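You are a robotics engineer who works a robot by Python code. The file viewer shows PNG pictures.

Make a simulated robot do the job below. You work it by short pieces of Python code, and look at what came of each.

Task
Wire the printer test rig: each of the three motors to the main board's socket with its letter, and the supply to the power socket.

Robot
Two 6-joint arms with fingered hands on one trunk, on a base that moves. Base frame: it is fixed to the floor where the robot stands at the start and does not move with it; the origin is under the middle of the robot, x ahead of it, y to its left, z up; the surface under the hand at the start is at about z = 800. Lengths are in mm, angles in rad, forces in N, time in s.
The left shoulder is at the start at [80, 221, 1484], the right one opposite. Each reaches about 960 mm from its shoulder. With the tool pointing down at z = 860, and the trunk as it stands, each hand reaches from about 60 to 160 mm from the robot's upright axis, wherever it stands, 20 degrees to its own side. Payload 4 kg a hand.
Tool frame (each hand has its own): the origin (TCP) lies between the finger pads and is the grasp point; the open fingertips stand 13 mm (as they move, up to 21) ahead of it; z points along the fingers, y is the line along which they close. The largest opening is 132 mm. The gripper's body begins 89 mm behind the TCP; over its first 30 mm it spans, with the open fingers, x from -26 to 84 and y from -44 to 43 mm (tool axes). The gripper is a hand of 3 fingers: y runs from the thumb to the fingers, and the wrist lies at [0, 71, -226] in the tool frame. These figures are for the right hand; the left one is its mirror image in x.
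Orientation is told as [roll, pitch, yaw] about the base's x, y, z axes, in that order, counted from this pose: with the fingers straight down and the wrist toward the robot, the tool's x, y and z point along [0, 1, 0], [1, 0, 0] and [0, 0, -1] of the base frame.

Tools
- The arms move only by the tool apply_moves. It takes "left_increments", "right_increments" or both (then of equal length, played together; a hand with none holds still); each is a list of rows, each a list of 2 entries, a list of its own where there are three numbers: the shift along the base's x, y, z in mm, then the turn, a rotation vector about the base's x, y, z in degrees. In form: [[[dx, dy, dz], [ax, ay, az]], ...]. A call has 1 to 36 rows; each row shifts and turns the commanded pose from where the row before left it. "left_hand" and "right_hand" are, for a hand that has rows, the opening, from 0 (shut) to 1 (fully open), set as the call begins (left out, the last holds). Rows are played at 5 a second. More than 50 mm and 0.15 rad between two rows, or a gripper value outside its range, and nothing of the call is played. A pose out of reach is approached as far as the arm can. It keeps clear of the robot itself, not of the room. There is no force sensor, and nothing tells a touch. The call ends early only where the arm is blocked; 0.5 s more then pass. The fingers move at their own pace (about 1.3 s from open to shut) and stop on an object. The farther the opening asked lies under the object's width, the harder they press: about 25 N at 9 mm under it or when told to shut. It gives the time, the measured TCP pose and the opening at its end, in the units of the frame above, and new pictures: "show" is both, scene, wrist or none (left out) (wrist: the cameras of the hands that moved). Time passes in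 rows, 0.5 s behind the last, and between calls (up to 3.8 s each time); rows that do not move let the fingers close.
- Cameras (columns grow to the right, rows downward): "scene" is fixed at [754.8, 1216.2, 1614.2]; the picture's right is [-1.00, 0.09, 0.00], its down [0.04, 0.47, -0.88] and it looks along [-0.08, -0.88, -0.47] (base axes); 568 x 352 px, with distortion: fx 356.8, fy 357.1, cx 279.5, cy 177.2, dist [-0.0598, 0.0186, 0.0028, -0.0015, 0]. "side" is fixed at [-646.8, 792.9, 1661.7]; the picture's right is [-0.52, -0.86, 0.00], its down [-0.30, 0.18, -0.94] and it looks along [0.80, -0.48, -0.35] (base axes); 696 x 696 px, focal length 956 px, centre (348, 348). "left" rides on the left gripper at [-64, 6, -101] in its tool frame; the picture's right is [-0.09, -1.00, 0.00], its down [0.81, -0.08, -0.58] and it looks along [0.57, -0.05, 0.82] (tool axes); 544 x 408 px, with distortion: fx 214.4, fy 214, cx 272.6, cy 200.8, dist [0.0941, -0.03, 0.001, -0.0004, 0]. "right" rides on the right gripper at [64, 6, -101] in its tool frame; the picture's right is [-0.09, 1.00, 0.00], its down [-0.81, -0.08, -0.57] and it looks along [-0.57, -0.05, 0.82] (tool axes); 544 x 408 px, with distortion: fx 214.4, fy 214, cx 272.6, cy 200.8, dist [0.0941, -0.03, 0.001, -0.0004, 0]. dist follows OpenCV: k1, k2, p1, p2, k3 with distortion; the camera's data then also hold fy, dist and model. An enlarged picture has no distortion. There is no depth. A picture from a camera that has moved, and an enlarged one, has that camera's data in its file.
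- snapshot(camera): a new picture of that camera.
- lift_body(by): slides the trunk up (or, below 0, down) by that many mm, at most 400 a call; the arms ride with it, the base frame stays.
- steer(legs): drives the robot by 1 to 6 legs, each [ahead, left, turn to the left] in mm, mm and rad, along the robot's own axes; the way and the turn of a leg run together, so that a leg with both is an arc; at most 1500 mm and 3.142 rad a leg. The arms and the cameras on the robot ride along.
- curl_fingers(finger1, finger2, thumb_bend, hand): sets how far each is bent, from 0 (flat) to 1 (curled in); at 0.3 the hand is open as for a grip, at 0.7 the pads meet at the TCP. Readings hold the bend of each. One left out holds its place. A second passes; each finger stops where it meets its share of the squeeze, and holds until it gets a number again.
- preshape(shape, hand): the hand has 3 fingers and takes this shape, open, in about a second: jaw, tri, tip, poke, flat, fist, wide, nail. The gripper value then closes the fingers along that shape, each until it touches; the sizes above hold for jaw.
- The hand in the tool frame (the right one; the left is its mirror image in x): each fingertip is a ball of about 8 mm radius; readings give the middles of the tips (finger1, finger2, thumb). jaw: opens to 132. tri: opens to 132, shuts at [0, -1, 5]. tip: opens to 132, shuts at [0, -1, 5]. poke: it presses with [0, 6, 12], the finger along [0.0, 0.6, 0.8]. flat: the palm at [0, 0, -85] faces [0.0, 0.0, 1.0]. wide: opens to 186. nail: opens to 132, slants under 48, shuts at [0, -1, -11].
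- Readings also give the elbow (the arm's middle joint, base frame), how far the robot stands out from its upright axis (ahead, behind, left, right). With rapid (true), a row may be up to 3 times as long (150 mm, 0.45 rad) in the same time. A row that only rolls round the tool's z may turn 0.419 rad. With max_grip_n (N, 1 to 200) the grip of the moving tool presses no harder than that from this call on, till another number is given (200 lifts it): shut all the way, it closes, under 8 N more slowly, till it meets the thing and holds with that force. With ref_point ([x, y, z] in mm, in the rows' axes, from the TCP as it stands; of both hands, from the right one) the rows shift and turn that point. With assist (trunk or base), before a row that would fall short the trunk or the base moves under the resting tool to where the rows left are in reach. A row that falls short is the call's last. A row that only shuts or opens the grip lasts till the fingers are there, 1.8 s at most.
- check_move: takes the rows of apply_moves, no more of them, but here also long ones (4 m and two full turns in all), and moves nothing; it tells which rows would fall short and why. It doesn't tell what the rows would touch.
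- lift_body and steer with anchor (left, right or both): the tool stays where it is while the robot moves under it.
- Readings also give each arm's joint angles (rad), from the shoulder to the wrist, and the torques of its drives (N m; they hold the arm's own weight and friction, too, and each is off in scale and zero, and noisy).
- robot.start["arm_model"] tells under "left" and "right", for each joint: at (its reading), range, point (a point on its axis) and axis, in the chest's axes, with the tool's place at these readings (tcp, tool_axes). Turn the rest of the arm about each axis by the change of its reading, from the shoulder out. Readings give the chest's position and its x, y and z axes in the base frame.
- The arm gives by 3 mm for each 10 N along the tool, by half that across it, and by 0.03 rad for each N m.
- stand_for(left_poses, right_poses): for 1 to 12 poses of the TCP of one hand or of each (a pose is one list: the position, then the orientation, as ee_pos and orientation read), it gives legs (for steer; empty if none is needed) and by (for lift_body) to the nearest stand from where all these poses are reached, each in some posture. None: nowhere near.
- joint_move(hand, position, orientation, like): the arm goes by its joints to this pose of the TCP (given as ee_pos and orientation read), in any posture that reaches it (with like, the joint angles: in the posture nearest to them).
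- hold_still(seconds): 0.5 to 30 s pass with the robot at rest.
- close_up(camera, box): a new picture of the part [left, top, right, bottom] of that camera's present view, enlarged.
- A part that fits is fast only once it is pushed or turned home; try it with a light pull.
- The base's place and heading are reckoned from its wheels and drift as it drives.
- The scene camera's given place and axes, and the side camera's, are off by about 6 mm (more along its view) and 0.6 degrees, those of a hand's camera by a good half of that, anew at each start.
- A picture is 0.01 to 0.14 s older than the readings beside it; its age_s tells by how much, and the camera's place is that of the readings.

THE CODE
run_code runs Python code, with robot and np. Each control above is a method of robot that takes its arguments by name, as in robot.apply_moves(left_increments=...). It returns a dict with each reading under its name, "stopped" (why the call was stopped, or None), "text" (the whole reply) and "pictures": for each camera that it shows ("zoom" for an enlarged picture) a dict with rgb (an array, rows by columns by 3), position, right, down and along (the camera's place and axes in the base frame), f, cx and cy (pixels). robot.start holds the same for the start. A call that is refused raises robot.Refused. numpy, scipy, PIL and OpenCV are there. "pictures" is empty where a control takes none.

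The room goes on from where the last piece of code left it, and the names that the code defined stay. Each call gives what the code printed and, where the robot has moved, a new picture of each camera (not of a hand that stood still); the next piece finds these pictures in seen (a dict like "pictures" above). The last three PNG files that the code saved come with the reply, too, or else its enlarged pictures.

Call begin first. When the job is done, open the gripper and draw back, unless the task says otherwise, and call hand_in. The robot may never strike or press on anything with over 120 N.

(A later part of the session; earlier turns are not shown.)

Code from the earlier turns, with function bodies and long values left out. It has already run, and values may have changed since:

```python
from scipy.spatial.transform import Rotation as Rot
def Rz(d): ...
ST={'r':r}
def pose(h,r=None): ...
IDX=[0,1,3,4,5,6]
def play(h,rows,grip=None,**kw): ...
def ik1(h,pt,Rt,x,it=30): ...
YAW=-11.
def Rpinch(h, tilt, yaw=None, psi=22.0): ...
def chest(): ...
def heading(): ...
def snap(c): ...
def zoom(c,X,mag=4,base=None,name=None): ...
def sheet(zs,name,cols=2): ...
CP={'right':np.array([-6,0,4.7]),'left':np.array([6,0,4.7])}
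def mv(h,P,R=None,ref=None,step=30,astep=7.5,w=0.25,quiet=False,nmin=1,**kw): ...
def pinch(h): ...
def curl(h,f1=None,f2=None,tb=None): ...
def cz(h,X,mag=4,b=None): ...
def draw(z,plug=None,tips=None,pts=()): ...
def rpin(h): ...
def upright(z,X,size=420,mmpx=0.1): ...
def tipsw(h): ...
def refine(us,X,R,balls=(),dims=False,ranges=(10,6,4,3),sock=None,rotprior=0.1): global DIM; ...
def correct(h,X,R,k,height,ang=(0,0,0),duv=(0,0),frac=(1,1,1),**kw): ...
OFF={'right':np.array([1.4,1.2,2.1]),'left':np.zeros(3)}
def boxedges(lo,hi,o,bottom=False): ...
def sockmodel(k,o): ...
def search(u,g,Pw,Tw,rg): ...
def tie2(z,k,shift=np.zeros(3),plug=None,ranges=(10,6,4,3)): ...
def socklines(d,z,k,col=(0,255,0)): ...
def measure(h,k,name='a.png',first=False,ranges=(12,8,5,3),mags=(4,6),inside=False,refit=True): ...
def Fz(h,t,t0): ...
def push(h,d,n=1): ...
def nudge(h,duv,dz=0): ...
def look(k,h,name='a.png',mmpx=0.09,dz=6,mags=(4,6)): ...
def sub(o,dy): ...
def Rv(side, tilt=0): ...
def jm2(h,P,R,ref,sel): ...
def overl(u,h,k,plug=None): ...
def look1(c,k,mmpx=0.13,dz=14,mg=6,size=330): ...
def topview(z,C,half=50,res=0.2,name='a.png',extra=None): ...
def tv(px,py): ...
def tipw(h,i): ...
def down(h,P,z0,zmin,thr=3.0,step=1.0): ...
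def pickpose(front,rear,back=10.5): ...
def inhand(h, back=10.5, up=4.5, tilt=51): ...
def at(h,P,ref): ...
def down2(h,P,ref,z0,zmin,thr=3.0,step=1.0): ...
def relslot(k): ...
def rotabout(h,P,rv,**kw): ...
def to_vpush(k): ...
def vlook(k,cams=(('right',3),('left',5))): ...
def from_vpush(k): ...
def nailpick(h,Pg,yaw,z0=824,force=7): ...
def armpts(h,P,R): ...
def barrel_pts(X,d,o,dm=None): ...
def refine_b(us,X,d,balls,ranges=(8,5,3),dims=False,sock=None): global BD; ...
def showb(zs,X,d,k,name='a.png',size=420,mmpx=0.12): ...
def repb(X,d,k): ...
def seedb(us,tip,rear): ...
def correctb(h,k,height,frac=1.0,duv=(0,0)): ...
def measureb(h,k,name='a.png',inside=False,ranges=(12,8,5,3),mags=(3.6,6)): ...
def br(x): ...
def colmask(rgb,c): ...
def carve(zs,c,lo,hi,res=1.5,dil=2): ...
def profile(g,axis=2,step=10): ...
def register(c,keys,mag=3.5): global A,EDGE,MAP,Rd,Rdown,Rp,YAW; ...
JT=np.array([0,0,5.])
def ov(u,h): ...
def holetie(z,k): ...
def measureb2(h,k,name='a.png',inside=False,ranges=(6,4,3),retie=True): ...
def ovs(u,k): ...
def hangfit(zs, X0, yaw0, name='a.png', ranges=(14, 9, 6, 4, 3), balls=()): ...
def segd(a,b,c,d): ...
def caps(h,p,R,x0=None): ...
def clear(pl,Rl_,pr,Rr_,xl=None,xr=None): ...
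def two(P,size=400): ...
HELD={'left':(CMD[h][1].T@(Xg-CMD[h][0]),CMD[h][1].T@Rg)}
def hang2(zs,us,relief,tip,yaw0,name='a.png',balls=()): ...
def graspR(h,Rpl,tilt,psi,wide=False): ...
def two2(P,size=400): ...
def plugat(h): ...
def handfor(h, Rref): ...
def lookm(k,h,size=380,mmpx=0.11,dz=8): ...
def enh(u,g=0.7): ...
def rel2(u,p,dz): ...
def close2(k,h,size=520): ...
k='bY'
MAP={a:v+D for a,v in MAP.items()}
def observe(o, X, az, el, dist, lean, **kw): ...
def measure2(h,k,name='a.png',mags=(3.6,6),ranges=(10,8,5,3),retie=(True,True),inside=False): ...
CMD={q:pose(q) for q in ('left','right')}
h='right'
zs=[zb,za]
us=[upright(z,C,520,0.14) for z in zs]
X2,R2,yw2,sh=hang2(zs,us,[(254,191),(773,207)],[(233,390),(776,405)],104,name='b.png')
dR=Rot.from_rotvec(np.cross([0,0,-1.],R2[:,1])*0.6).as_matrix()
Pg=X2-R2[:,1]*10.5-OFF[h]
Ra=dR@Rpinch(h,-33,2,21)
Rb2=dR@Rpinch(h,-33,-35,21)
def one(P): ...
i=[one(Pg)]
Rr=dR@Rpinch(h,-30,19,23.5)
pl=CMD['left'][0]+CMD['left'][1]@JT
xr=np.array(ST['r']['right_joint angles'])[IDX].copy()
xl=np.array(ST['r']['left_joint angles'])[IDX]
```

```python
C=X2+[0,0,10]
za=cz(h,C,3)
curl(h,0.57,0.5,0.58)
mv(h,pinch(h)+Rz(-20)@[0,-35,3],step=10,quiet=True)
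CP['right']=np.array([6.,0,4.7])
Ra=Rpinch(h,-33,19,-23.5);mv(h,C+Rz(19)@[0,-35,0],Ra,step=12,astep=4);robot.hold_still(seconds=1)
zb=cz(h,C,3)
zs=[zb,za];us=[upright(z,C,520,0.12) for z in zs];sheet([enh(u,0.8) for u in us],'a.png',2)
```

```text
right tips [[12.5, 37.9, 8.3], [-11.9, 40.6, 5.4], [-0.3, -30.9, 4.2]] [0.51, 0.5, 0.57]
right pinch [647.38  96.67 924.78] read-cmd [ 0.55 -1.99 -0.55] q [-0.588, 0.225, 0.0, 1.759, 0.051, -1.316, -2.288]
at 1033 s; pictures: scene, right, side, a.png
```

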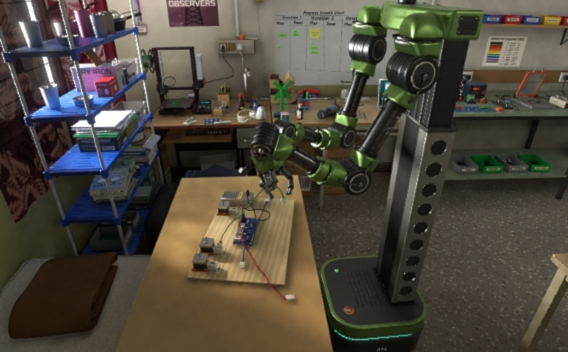

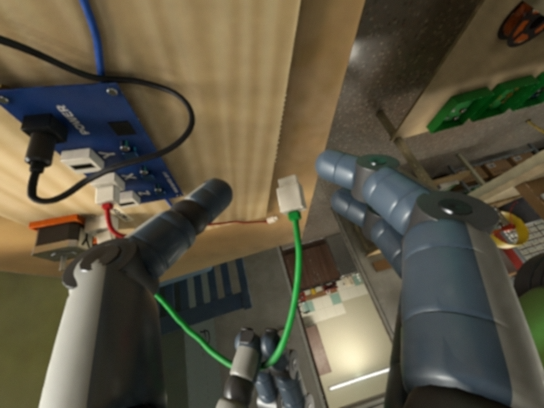

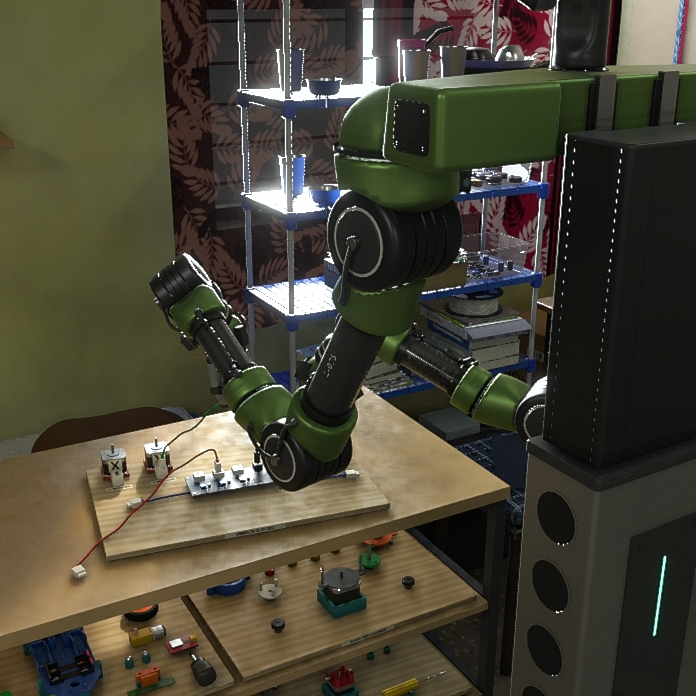

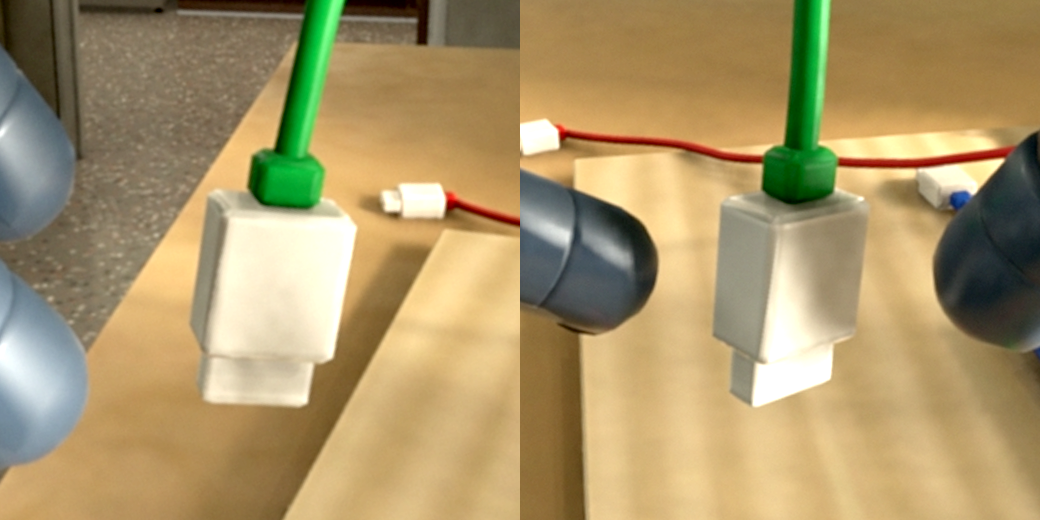

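```python
Xo=X2.copy()
X2,R2,yw2,sh=hang2(zs,us,[(287,177),(800,172)],[(255,396),(782,386)],108,name='b.png');print('earlier',Xo)
X3,R3=refine([upright(zb,X2,500,0.11)],X2,R2,ranges=(4,3),rotprior=0.02);print('mono',X3)
Rr=graspR(h,R2,33,-23.5);P2=X2-R2[:,1]*12.3-OFF[h]
print(clear(*CMD['left'],P2-Rr@CP[h],Rr))
curl(h,0.59,0.52,0.60)
nb=R2[:,2]*np.sign(R2[1,2])
mv(h,P2-nb*20,Rr,step=8,astep=3,quiet=True)
mv(h,P2,Rr,step=5)
robot.hold_still(seconds=1)
z=cz(h,P2,4);X3,R3=refine([upright(z,X2,500,0.08)],X2,R2,ranges=(20,14,9,6,4,3),rotprior=0.05)
print('mono',X3,[R3.T@(t+OFF[h]-X3) for t in tipsw(h)])
sheet([draw(upright(z,P2,500,0.12),(X3,R3),h),upright(zoom('scene',P2,6),P2,500,0.25)],'a.png',2)
```

```text
shift [-0.05 -0.08 -0.21] len 28.3 axis [-0.12 -0.1  -0.99] [0.03, 0.03]
edges [161, 137] median res px 0.52 
X [636.09 128.88 914.02] normal yaw 109.3 axis [-0.14 -0.13 -0.98]
earlier [635.86 130.26 914.92]
edges [168] median res px 0.29 
mono [636.3  126.82 915.06]
([(11, 'tip', 'palm'), (17, 'thumb', 'palm')], [0.2, 0.36, 1.83, 0.83, -2.01, 2.39], [-0.66, 0.38, 1.57, -0.01, -1.47, -2.22])
right tips [[11.6, 28.0, 4.3], [-12.0, 37.8, 4.4], [0.5, -25.3, 4.5]] [0.59, 0.52, 0.6]
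right pinch [637.18 129.64 924.91] read-cmd [-0.73 -0.4  -0.72] q [-0.665, 0.37, 0.0, 1.593, -0.009, -1.484, -2.22]
edges [152] median res px 0.22 
mono [637.43 128.2  916.74] [array([ 28.13, -13.31,  -7.52]), array([ 26.49, -26.97, -29.06]), array([-24.59,  -6.38,   4.19])]
at 1038 s; pictures: scene, right, side, b.png, a.png
```

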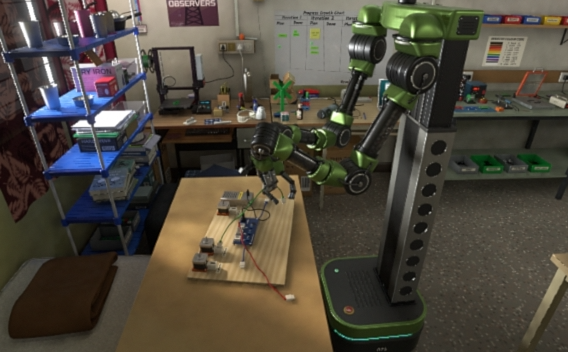

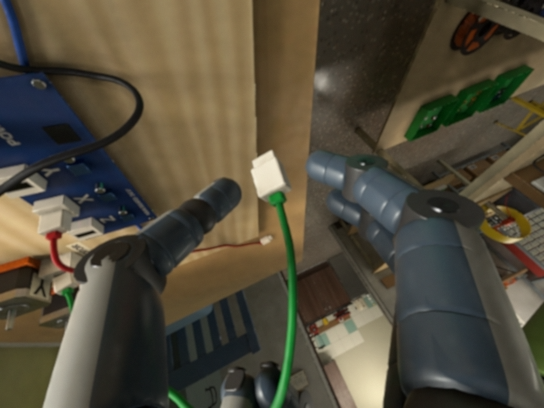

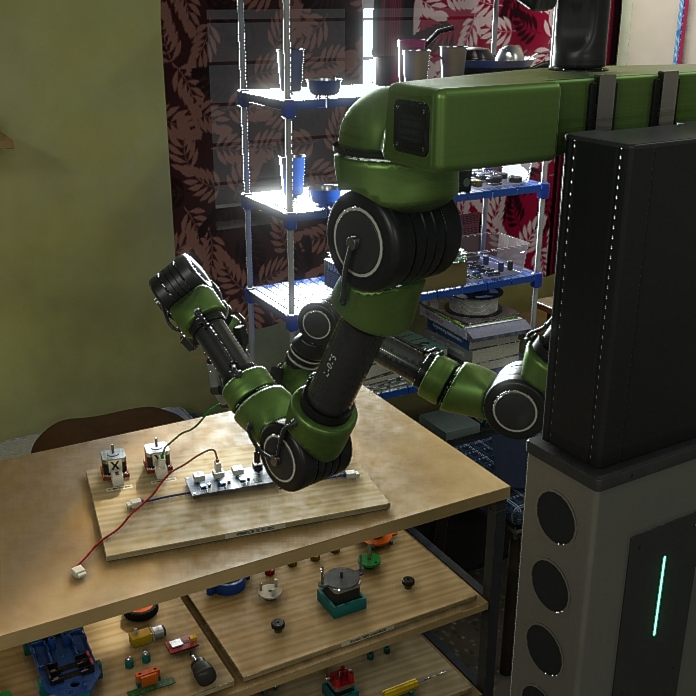

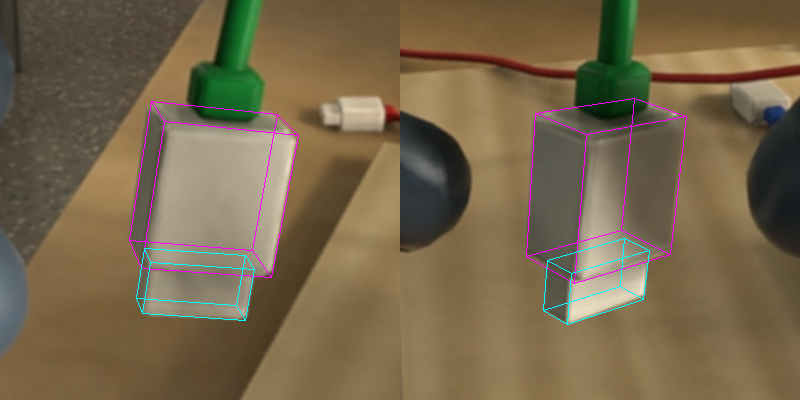

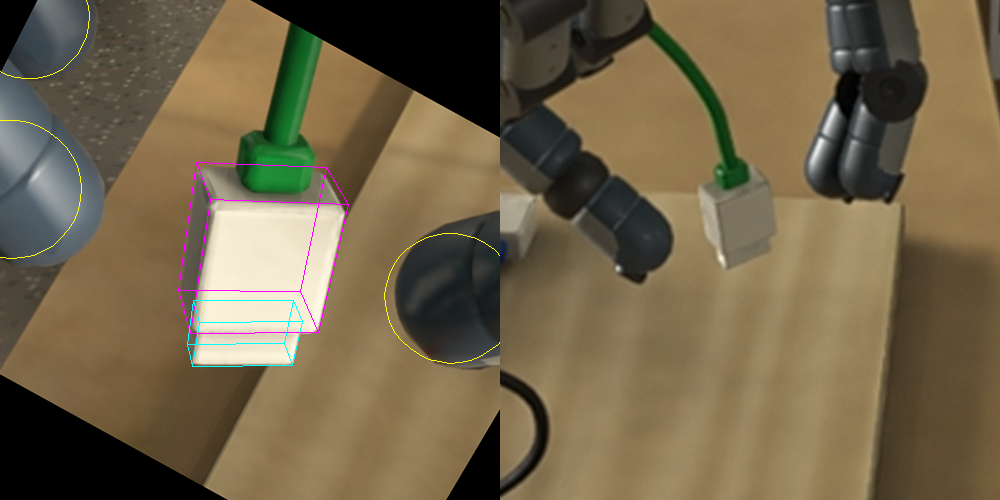

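```python
mv(h,pinch(h)+R3@[-2.5,-1.7,0.9],quiet=True,w=0)
def one2():
    z=cz(h,P2,4);Xm,Rm_=refine([upright(z,X3,500,0.08)],X3,R3,[t+OFF[h] for t in tipsw(h)],ranges=(24,16,9,6,4,3),rotprior=0.1)
    print('mono',Xm,[Rm_.T@(t+OFF[h]-Xm) for t in tipsw(h)[::2]]);return draw(upright(z,P2,440,0.12),(Xm,Rm_),h),Xm,Rm_
curl(h,0.62,None,0.635);curl(h,0.648,None,0.662)
i1,X3,R3=one2()
curl(h,0.665,None,0.68)
i2,X3,R3=one2()
curl(h,0.72,None,0.715);robot.hold_still(seconds=1)
i3,X3,R3=one2()
sheet([i1,i2,i3],'a.png',3)
```

```text
right tips [[11.2, 22.1, 5.1], [-12.0, 37.8, 4.4], [0.7, -19.3, 4.0]] [0.62, 0.52, 0.63]
right tips [[11.5, 18.2, 5.3], [-12.0, 37.8, 4.4], [0.0, -15.5, 3.7]] [0.64, 0.52, 0.66]
edges [126] median res px 0.3 
mono [636.33 128.55 917.97] [array([ 15.75, -10.8 ,  -2.79]), array([-19.56, -10.22,   1.99])]
right tips [[11.9, 14.0, 5.8], [-12.0, 37.8, 4.4], [-0.3, -13.2, 3.7]] [0.66, 0.52, 0.68]
edges [104] median res px 0.32 
mono [637.4  129.22 917.08] [array([ 13.08, -10.45,  -0.93]), array([-16.69, -10.83,   1.59])]
right tips [[12.1, 20.5, 8.5], [-12.0, 37.8, 4.4], [0.0, -2.3, 1.4]] [0.61, 0.52, 0.74]
edges [52] median res px 0.44 
mono [637.58 126.63 920.67] [array([ 16.18,  -5.56, -10.92]), array([ -9.62, -10.36,  -5.66])]
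at 1046 s; pictures: scene, right, side, a.png
```

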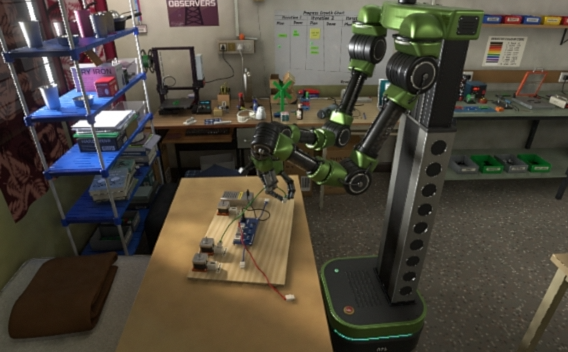

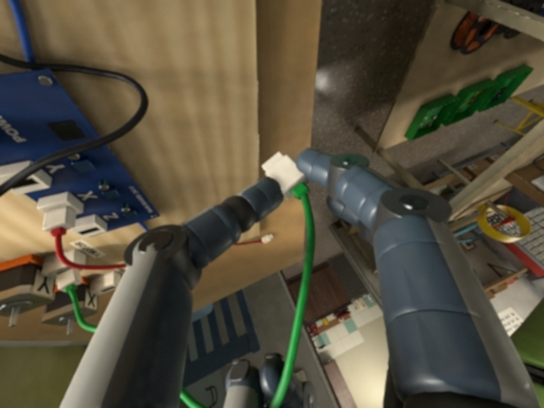

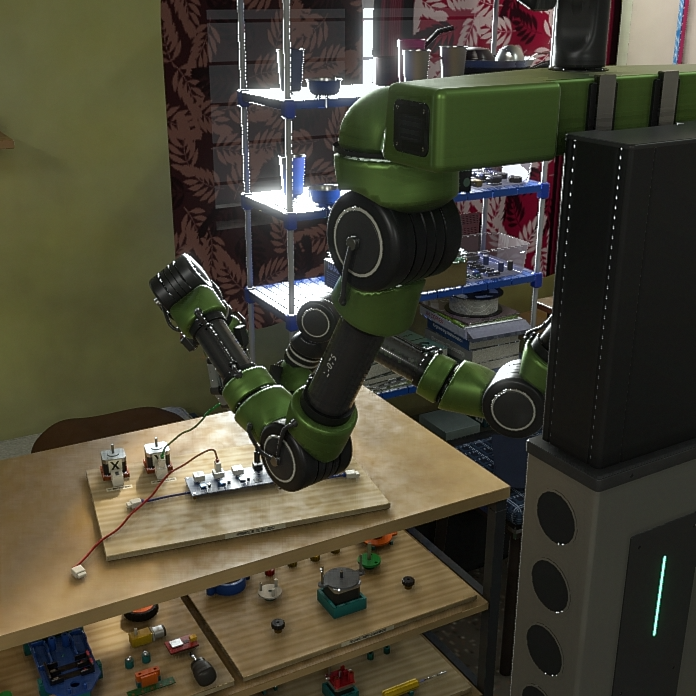

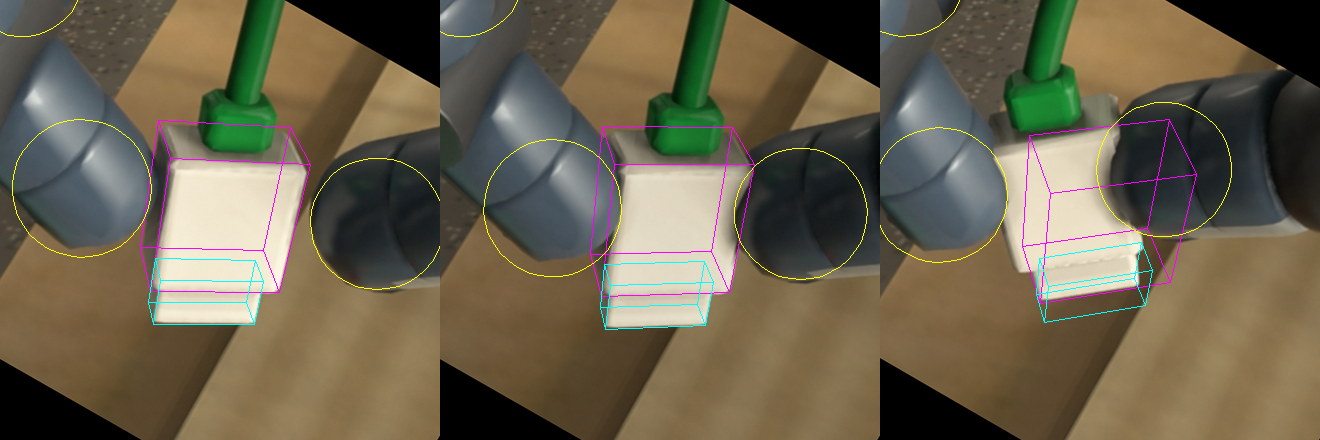

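```python
curl(h,0.66,None,0.66);curl(h,0.61,None,0.62);robot.hold_still(seconds=2)
X3,R3=X2+[1,-0.3,2.5],R2.copy()
i1,X3,R3=one2();i1,X3,R3=one2()
sheet([i1,upright(zoom('scene',P2,6),P2,440,0.25)],'a.png',2);print(R3[:,1],np.degrees(np.arctan2(R3[1,0],R3[0,0])))
```

```text
right tips [[11.7, 14.7, 4.8], [-12.0, 37.8, 4.4], [0.1, -16.6, 5.2]] [0.66, 0.52, 0.66]
right tips [[12.0, 22.4, 4.7], [-12.0, 37.8, 4.4], [-0.5, -23.3, 4.3]] [0.61, 0.52, 0.62]
edges [148] median res px 0.25 
mono [637.74 129.33 916.08] [array([ 21.5 , -13.81,  -3.39]), array([-25.02,  -9.54,   4.53])]
edges [149] median res px 0.19 
mono [637.73 129.33 916.06] [array([ 21.5 , -13.81,  -3.4 ]), array([-25.01,  -9.57,   4.58])]
[-0.13 -0.11 -0.99] -158.83345766619104
at 1054 s; pictures: scene, right, side, a.png
```

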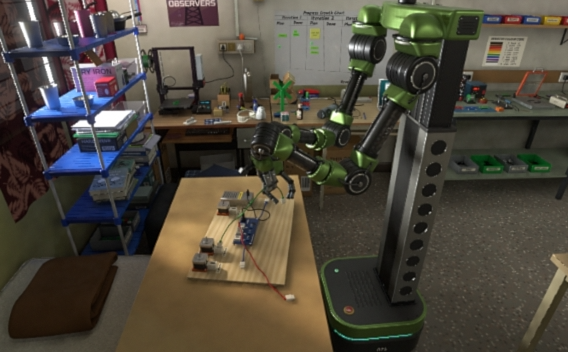

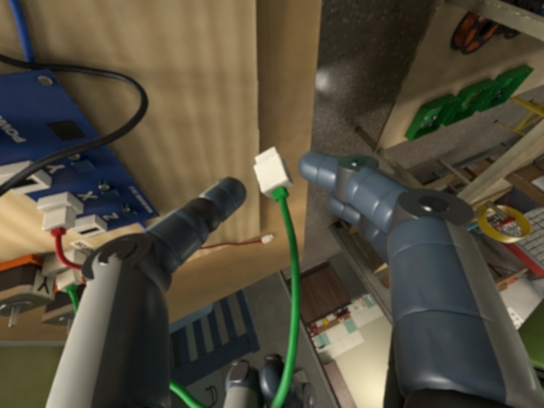

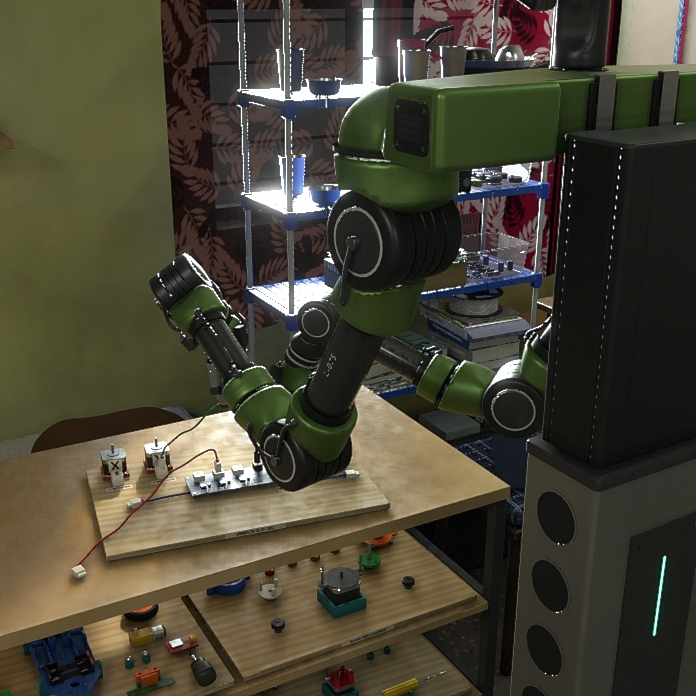

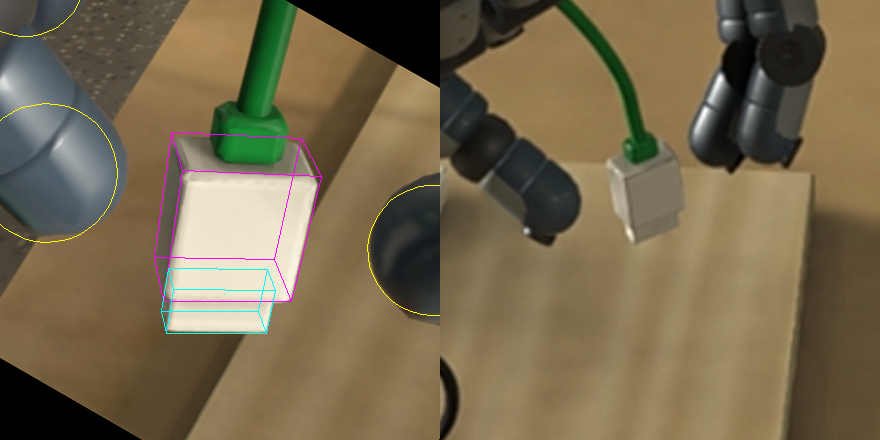

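```python
mv(h,pinch(h)+R3@[1.5,-0.9,-0.3],quiet=True,w=0)
curl(h,0.645,None,0.657);curl(h,0.665,None,0.68)
i1,X3,R3=one2()
curl(h,0.695,None,None)
i2,X3,R3=one2()
curl(h,0.74,None,None);robot.hold_still(seconds=1)
i3,X3,R3=one2();print(ST['r']['right_fingertips'])
sheet([i1,i2,i3],'a.png',3)
```

```text
right tips [[11.8, 17.9, 5.1], [-12.0, 37.8, 4.4], [-0.1, -17.9, 3.6]] [0.64, 0.52, 0.65]
right tips [[11.5, 15.5, 5.6], [-12.0, 37.8, 4.4], [0.2, -11.7, 3.4]] [0.65, 0.52, 0.68]
edges [101] median res px 0.31 
mono [638.11 129.39 916.02] [array([ 16.04, -13.79,  -1.67]), array([-13.38, -12.63,   0.73])]
right tips [[12.3, 16.9, 5.7], [-12.0, 37.8, 4.4], [-0.3, -10.6, 2.6]] [0.65, 0.52, 0.67]
edges [111] median res px 0.21 
mono [637.92 130.51 915.46] [array([ 17.83, -14.33,  -0.17]), array([-12.52, -14.22,   1.67])]
right tips [[12.3, 9.8, 5.3], [-12.0, 37.8, 4.4], [-0.2, -15.1, 7.3]] [0.69, 0.52, 0.69]
edges [89] median res px 0.28 
mono [637.58 127.91 919.53] [array([  8.5 , -10.16,   0.39]), array([-17.81,  -2.12,  -4.47])]
[[12.3, 9.8, 5.3], [-12.0, 37.8, 4.4], [-0.2, -15.1, 7.3]]
at 1063 s; pictures: scene, right, side, a.png
```

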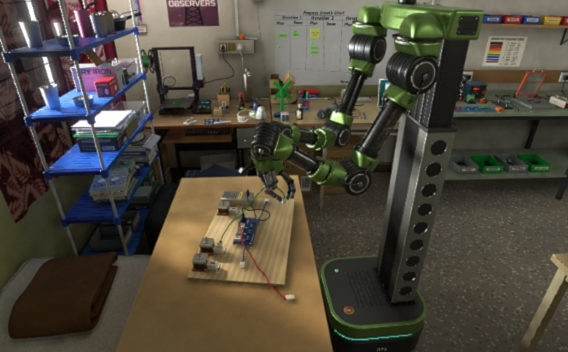

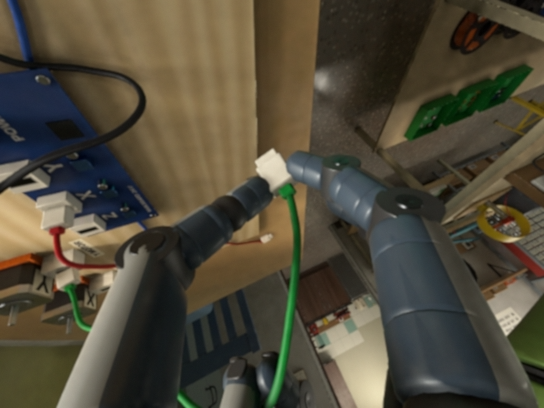

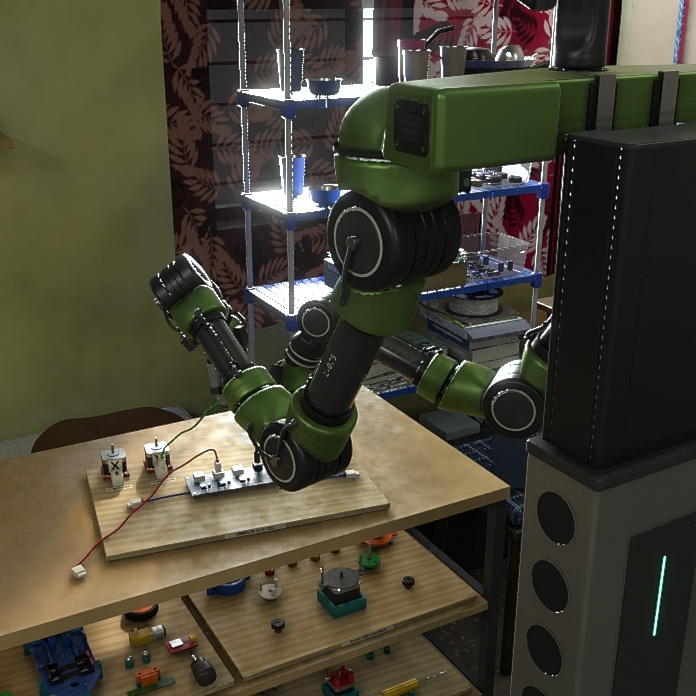

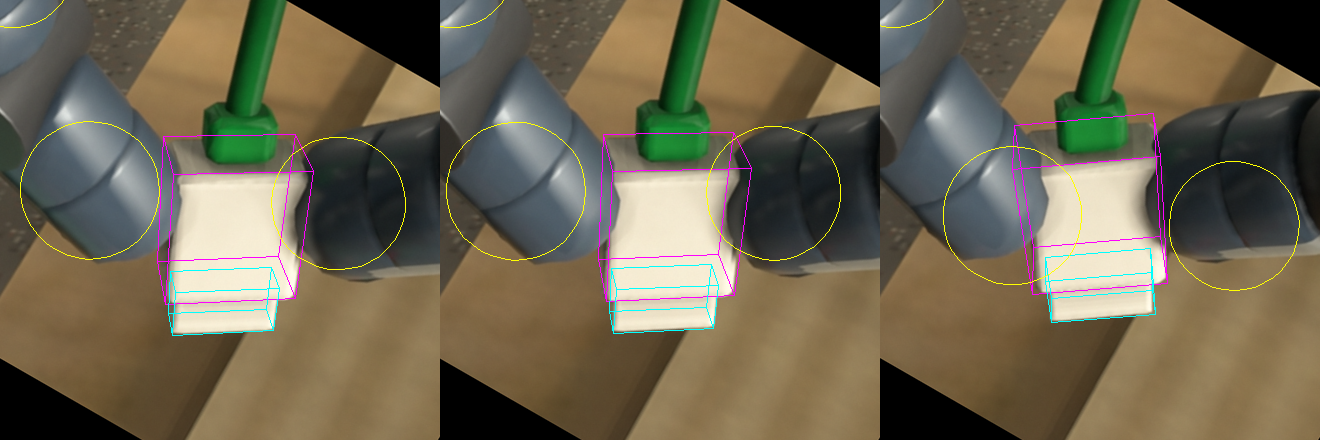

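```python
ims=[]
for i in range(3):
    r=robot.hold_still(seconds=1.5);ST['r']=r;print(r['right_fingertips'],r['right_bend'])
    ims.append(ov(upright(cz(h,P2,4),P2,440,0.12),h))
sheet(ims+[upright(zoom('scene',P2,6),P2,440,0.2)],'a.png',4)
```

```text
[[11.9, 15.7, 7.1], [-12.0, 37.8, 4.4], [-0.3, -7.9, 3.0]] [0.64, 0.52, 0.73]
[[11.9, 15.7, 7.1], [-12.0, 37.8, 4.4], [-0.3, -7.9, 3.0]] [0.64, 0.52, 0.73]
[[11.9, 15.7, 7.1], [-12.0, 37.8, 4.4], [-0.3, -7.9, 3.0]] [0.64, 0.52, 0.73]
at 1068 s; pictures: scene, side, a.png
```

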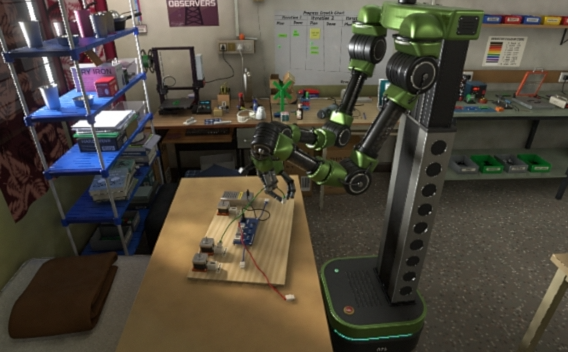

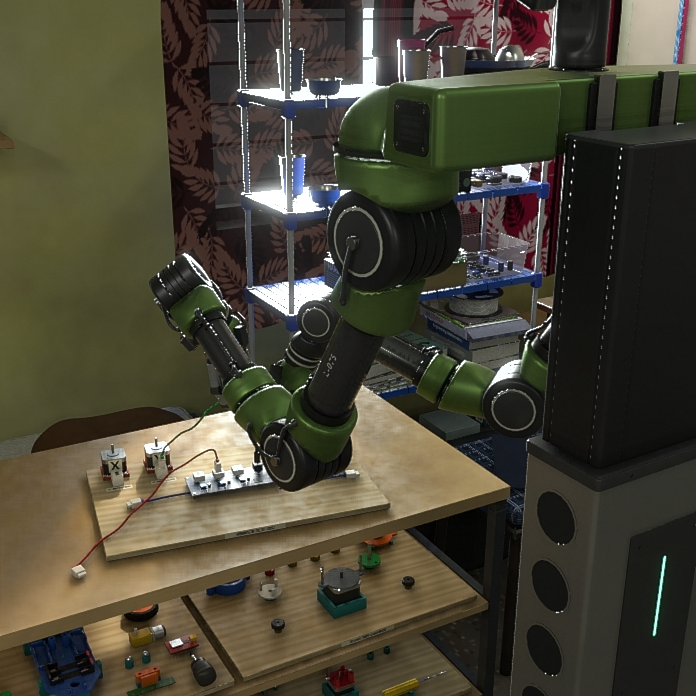

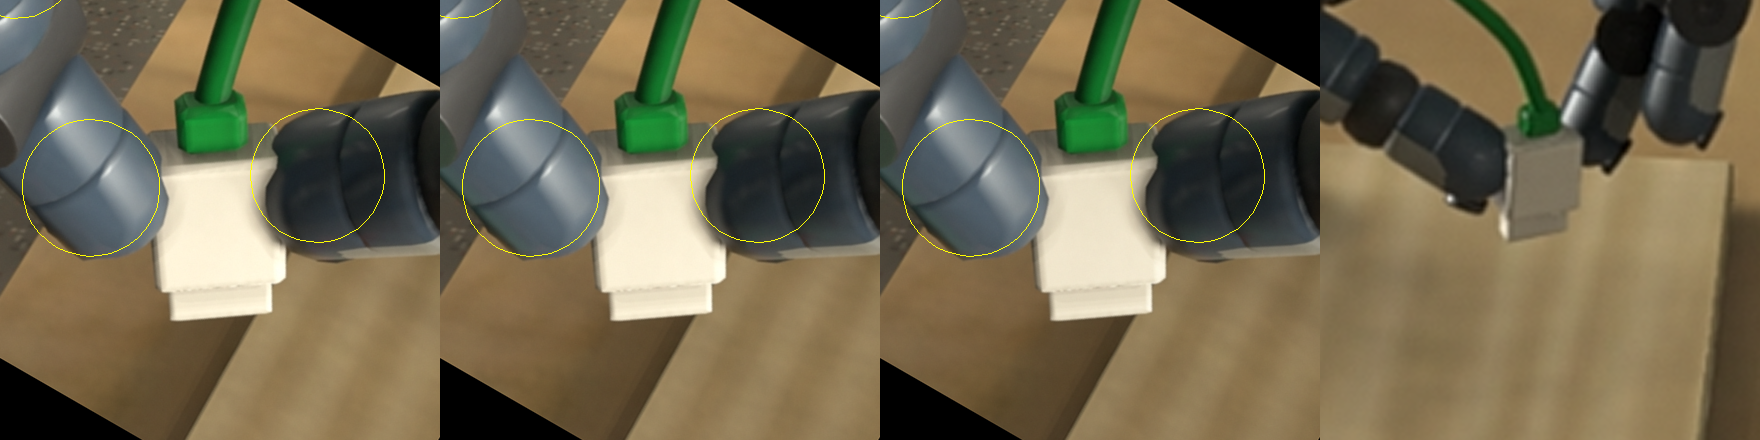

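```python
z=cz(h,P2,4);X3,R3=refine([upright(z,X3,500,0.08)],X3,R3,[pinch(h)+R3@[16,0,0],pinch(h)-R3@[16,0,0]],ranges=(14,9,6,4,3),rotprior=0.1)
HELD['right']=(CMD[h][1].T@(X3-CMD[h][0]),CMD[h][1].T@R3)
curl(h,None,0.0,None)
play('left',[[[0,0,0],[0,0,0]]]*2,grip=0.5,max_grip_n=200)
mv('left',[715,230,1060],Rpinch('left',-5,-40,0),ref=JT,step=12,quiet=True)
mv('left',[760,430,1060],Rpinch('left',-5,-30,0),ref=JT,step=25)
for P,yl in (([760,450,1040],70),([780,480,1020],90),([800,450,1020],100)):
    try: jm2('left',P,Rpinch('left',-20,yl,0),JT,lambda x:x[4]<0 and x[5]<0);break
    except Exception as e: print(repr(e))
Rb=handfor(h,Rpinch(h,-33,YAW,-23.5));print(Rot.from_matrix(Rb@Rpinch(h,-33,YAW,-23.5).T).as_rotvec(degrees=True))
for az in (110,125,140):
    po,Ro=observe('left',MAP[k],az,41,290,27);print(az,clear(po,Ro,MAP[k]+[0,0,11]-Rb@CP[h],Rb))
sheet([zoom('scene',[760,200,900],3.5),snap('right')],'a.png',2)
```

```text
edges [97] median res px 0.16 
right tips [[12.6, 5.2, 3.4], [-12.0, 83.8, -3.0], [0.3, -19.8, 5.4]] [0.72, 0.22, 0.66]
left pinch [ 757.04  424.78 1060.68] read-cmd [ 0.08 -0.28 -0.58] q [0.588, 0.641, 0.0, 1.585, 0.679, -1.857, 2.391]
left None [759.2, 450.7, 1044.6] [0.515, 0.422, 0.0, 1.857, -0.225, -1.539, -2.379]
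[-2.3  17.1   7.76]
110 ([(87, 'tip', 'fing'), (97, 'fing', 'fing')], [0.35, 0.22, 1.84, 0.36, -1.32, -2.91], [-0.55, 0.88, 0.47, -0.09, -0.98, -1.9])
125 ([(83, 'tip', 'fing'), (94, 'fing', 'fing')], [0.29, 0.09, 2.01, 0.12, -1.29, -2.62], [-0.55, 0.88, 0.47, -0.09, -0.98, -1.9])
140 ([(80, 'tip', 'fing'), (91, 'fing', 'fing')], [0.17, -0.02, 2.13, -0.16, -1.32, -2.28], [-0.55, 0.88, 0.47, -0.09, -0.98, -1.9])
at 1080 s; pictures: scene, left, side, a.png
```

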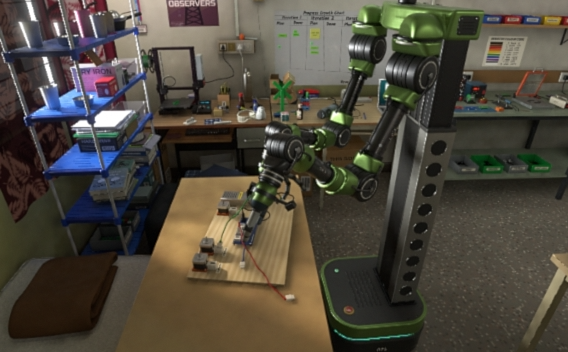

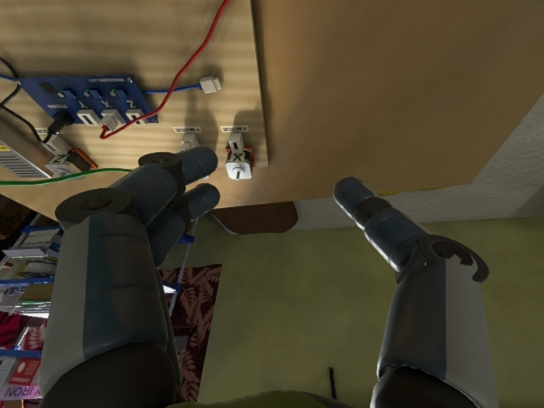

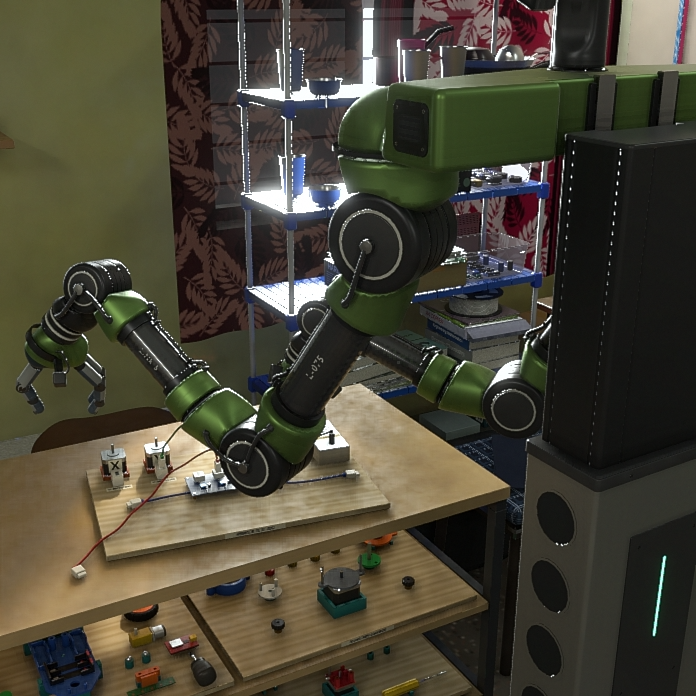

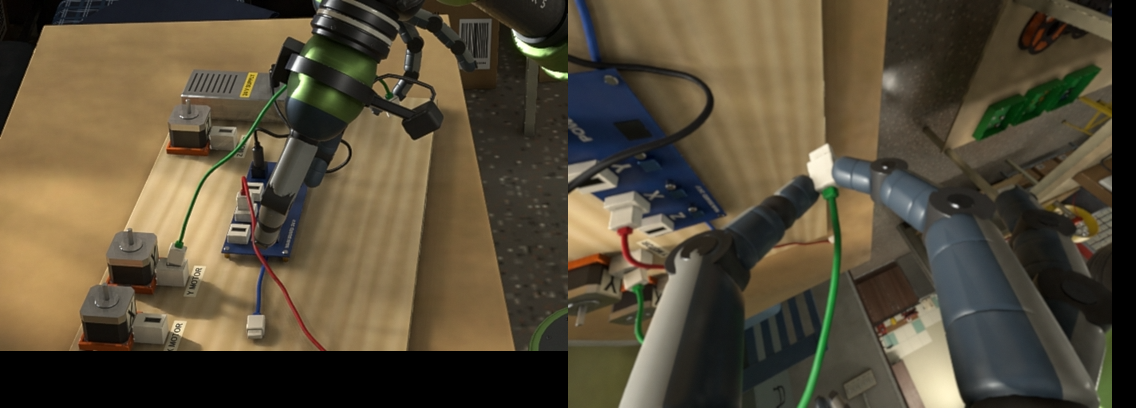

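```python
Pq=pinch(h)
po,Ro=observe('left',Pq,112,30,300,20);print(po,clear(po,Ro,*CMD[h]))
curl('left',0.42,0.42,0.42)
mv('left',po,Ro,ref=[0,0,0],step=25)
robot.hold_still(seconds=0.5)
zs=[cz(h,Pq,3.5),cz('left',Pq,6)];us=[upright(z,Pq,560,0.1) for z in zs]
sheet([enh(u,0.8) for u in us],'a.png',2)
```

```text
[ 582.76  283.62 1004.89] ('no ik', True, False)
left tips [[-12.1, 54.0, 5.4], [11.7, 54.0, 5.2], [0.1, -54.9, 3.7]] [0.42, 0.42, 0.42]
left pinch [ 586.22  277.21 1003.26] read-cmd [2.84 1.18 2.91] q [0.553, -0.084, 0.0, 2.402, 0.358, -1.618, -3.007]
at 1084 s; pictures: scene, left, side, a.png
```

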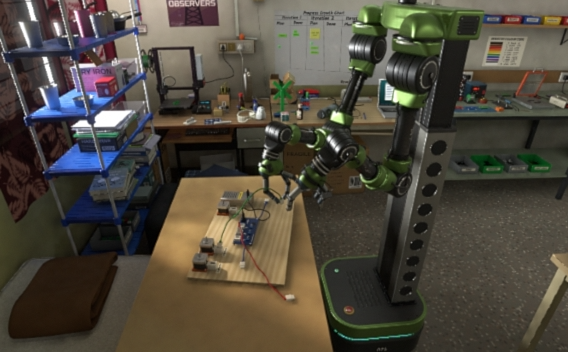

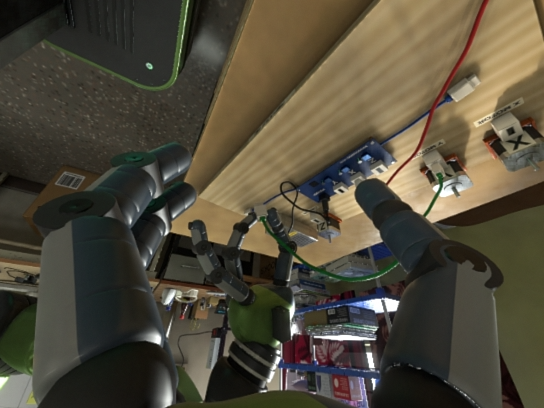

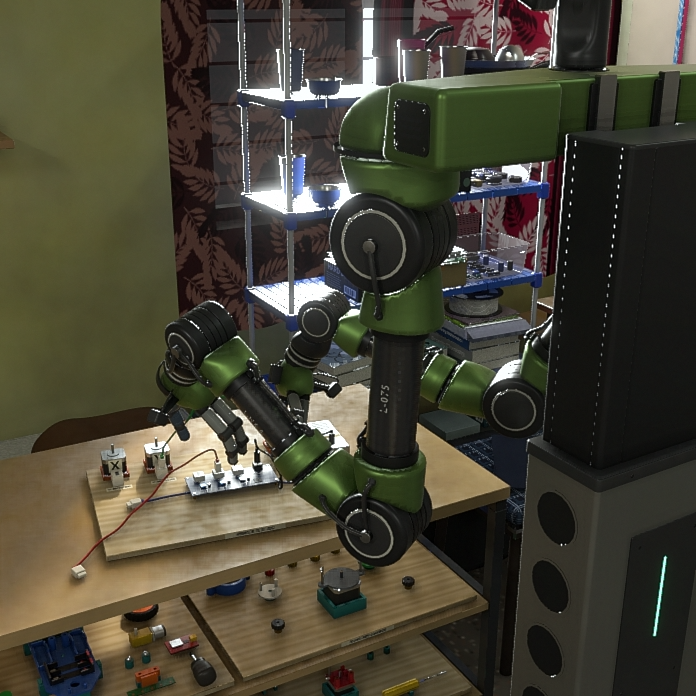

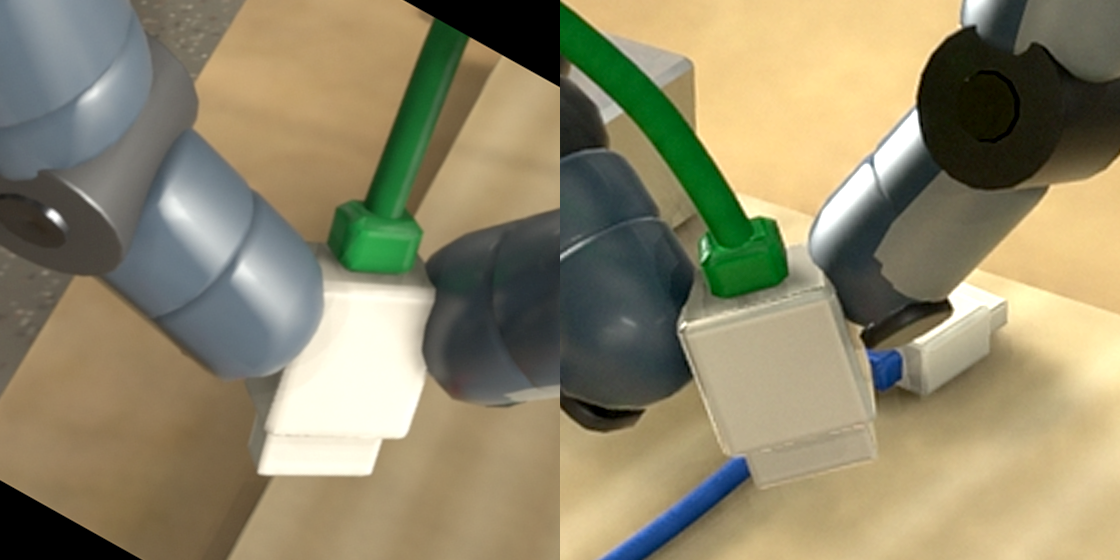

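```python
mv('left',[720,400,1040],Rpinch('left',-15,50,0),ref=JT,step=25,quiet=True)
mv(h,[660,65,935],Rpinch(h,-38,-45,-23.5),step=5,astep=2)
for P,yl in (([780,450,1030],-40),([800,480,1020],-45),([800,480,1020],-60)):
    try: jm2('left',P,Rpinch('left',-10,yl,0),JT,lambda x:x[4]<0 and x[5]>0);break
    except Exception as e: print(repr(e))
play('left',[[[0,0,0],[0,0,0]]],grip=0.35,max_grip_n=4)
Rlr=Rpinch('left',-10,-45,0)
mv('left',[780,215,1050],Rlr,ref=JT,step=25)
C=np.array([735,145,980.])
zs=[snap('left'),zoom('scene',C,4),zoom('side',C,4),snap('right')]
g=carve(zs[:2],'green',[660,60,900],[840,240,1060],1.5,2);profile(g,0,12)
sheet([zs[0],zs[1],zs[3]],'a.png',3)
```

```text
right pinch [659.89  64.84 935.4 ] read-cmd [-0.41 -0.63  1.61] q [-0.789, 0.124, 0.0, 1.899, -0.63, -1.655, -1.124]
left None [781.0, 451.1, 1034.5] [0.609, 0.754, 0.0, 1.267, 0.754, -1.862, 2.187]
left pinch [ 775.86  211.   1051.55] read-cmd [-0.01  0.59  0.88] q [0.227, 0.559, 0.0, 1.689, 0.693, -1.862, 2.543]
[669.  63. 957.] [1.6 2.4 4.3] 156
[675.   66.  964.5] [2.  4.1 5.6] 364
[ 718.5  114.  1014. ] [1.2 5.1 2.9] 31
[ 726.   123.  1018.5] [3.1 9.5 5.4] 558
[ 732.   130.5 1021.5] [0.7 9.9 5.8] 105
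[766.5  150.75 990.  ] [0.  4.3 2.6] 14
[774.  163.5 991.5] [3.3 7.  4.7] 612
[786.  178.5 976.5] [3.4 5.3 8.4] 804
[796.5 192.  958.5] [3.3 6.6 7.1] 981
[808.5 205.5 943.5] [3.5 5.4 5.5] 571
[820.5 216.  936. ] [3.4 3.8 4.6] 389
[834. 225. 927.] [3.5 3.7 5.4] 328
at 1104 s; pictures: scene, right, left, side, a.png
```

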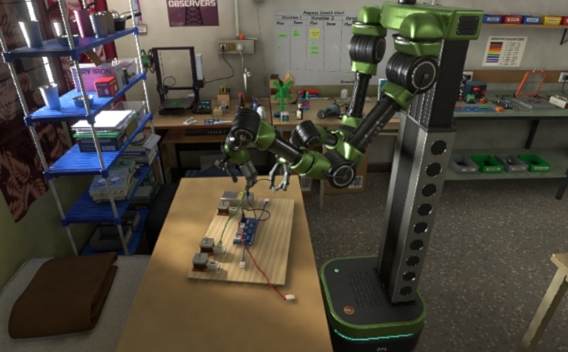

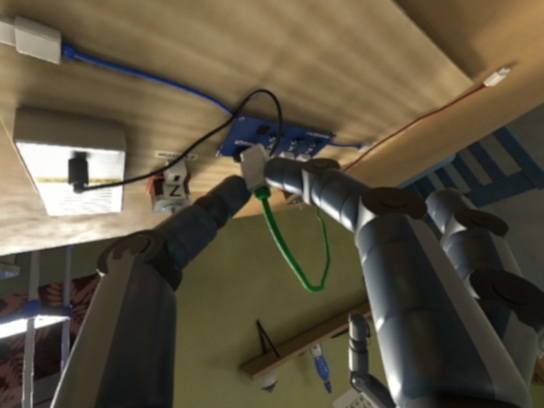

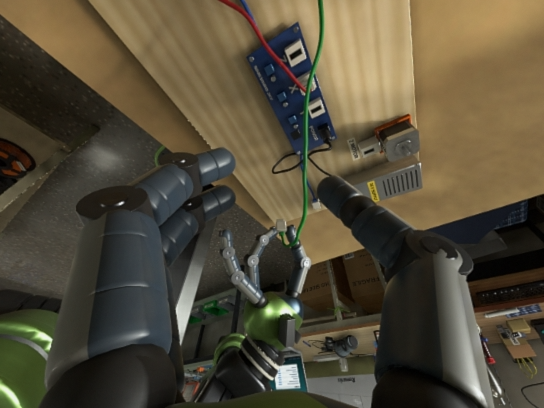

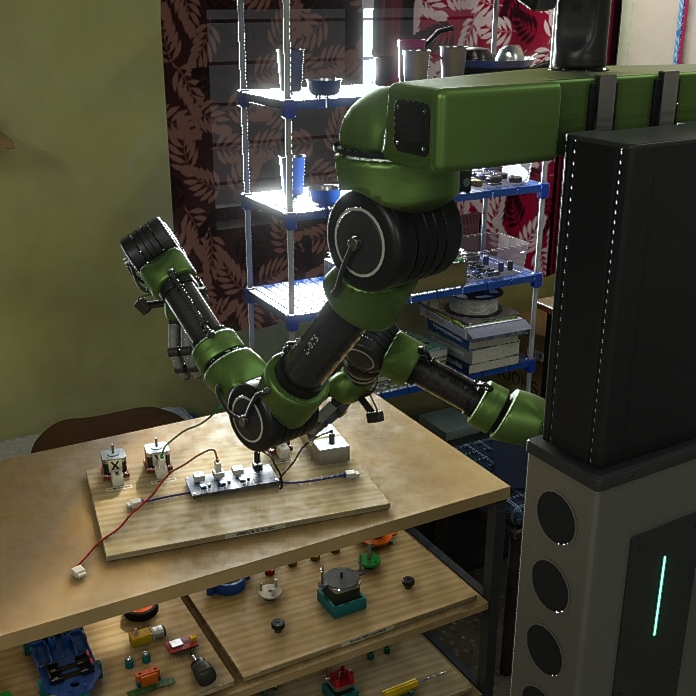

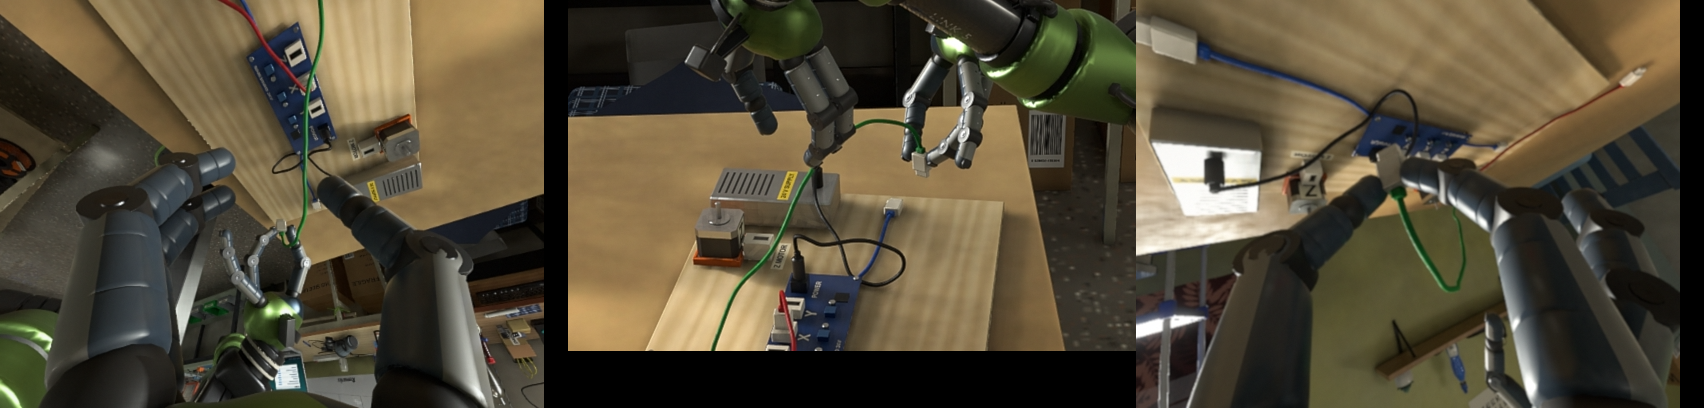

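```python
import inspect
from PIL import Image
P_={c:snap(c) for c in ('scene','side','left','right')}
a=cz('scene',np.array([740,120,900.]),2.5);b=cz('side',np.array([740,120,900.]),3)
Image.fromarray(a['rgb']).save('a.png');Image.fromarray(b['rgb']).save('b.png')
Image.fromarray(np.hstack([P_['left']['rgb'],P_['right']['rgb']])).resize((1632,612)).save('c.png')
print(pose('left'),pose('right'))
```

```text
(array([ 780.6,  216.2, 1055.8]), array([[-0.69, -0.71, -0.12],
       [-0.7 ,  0.71, -0.12],
       [ 0.17, -0.  , -0.99]])) (array([662.2,  63.5, 943.5]), array([[-0.79, -0.43,  0.43],
       [-0.23,  0.87,  0.44],
       [-0.56,  0.25, -0.79]]))
at 1104 s; pictures: a.png, b.png, c.png
```

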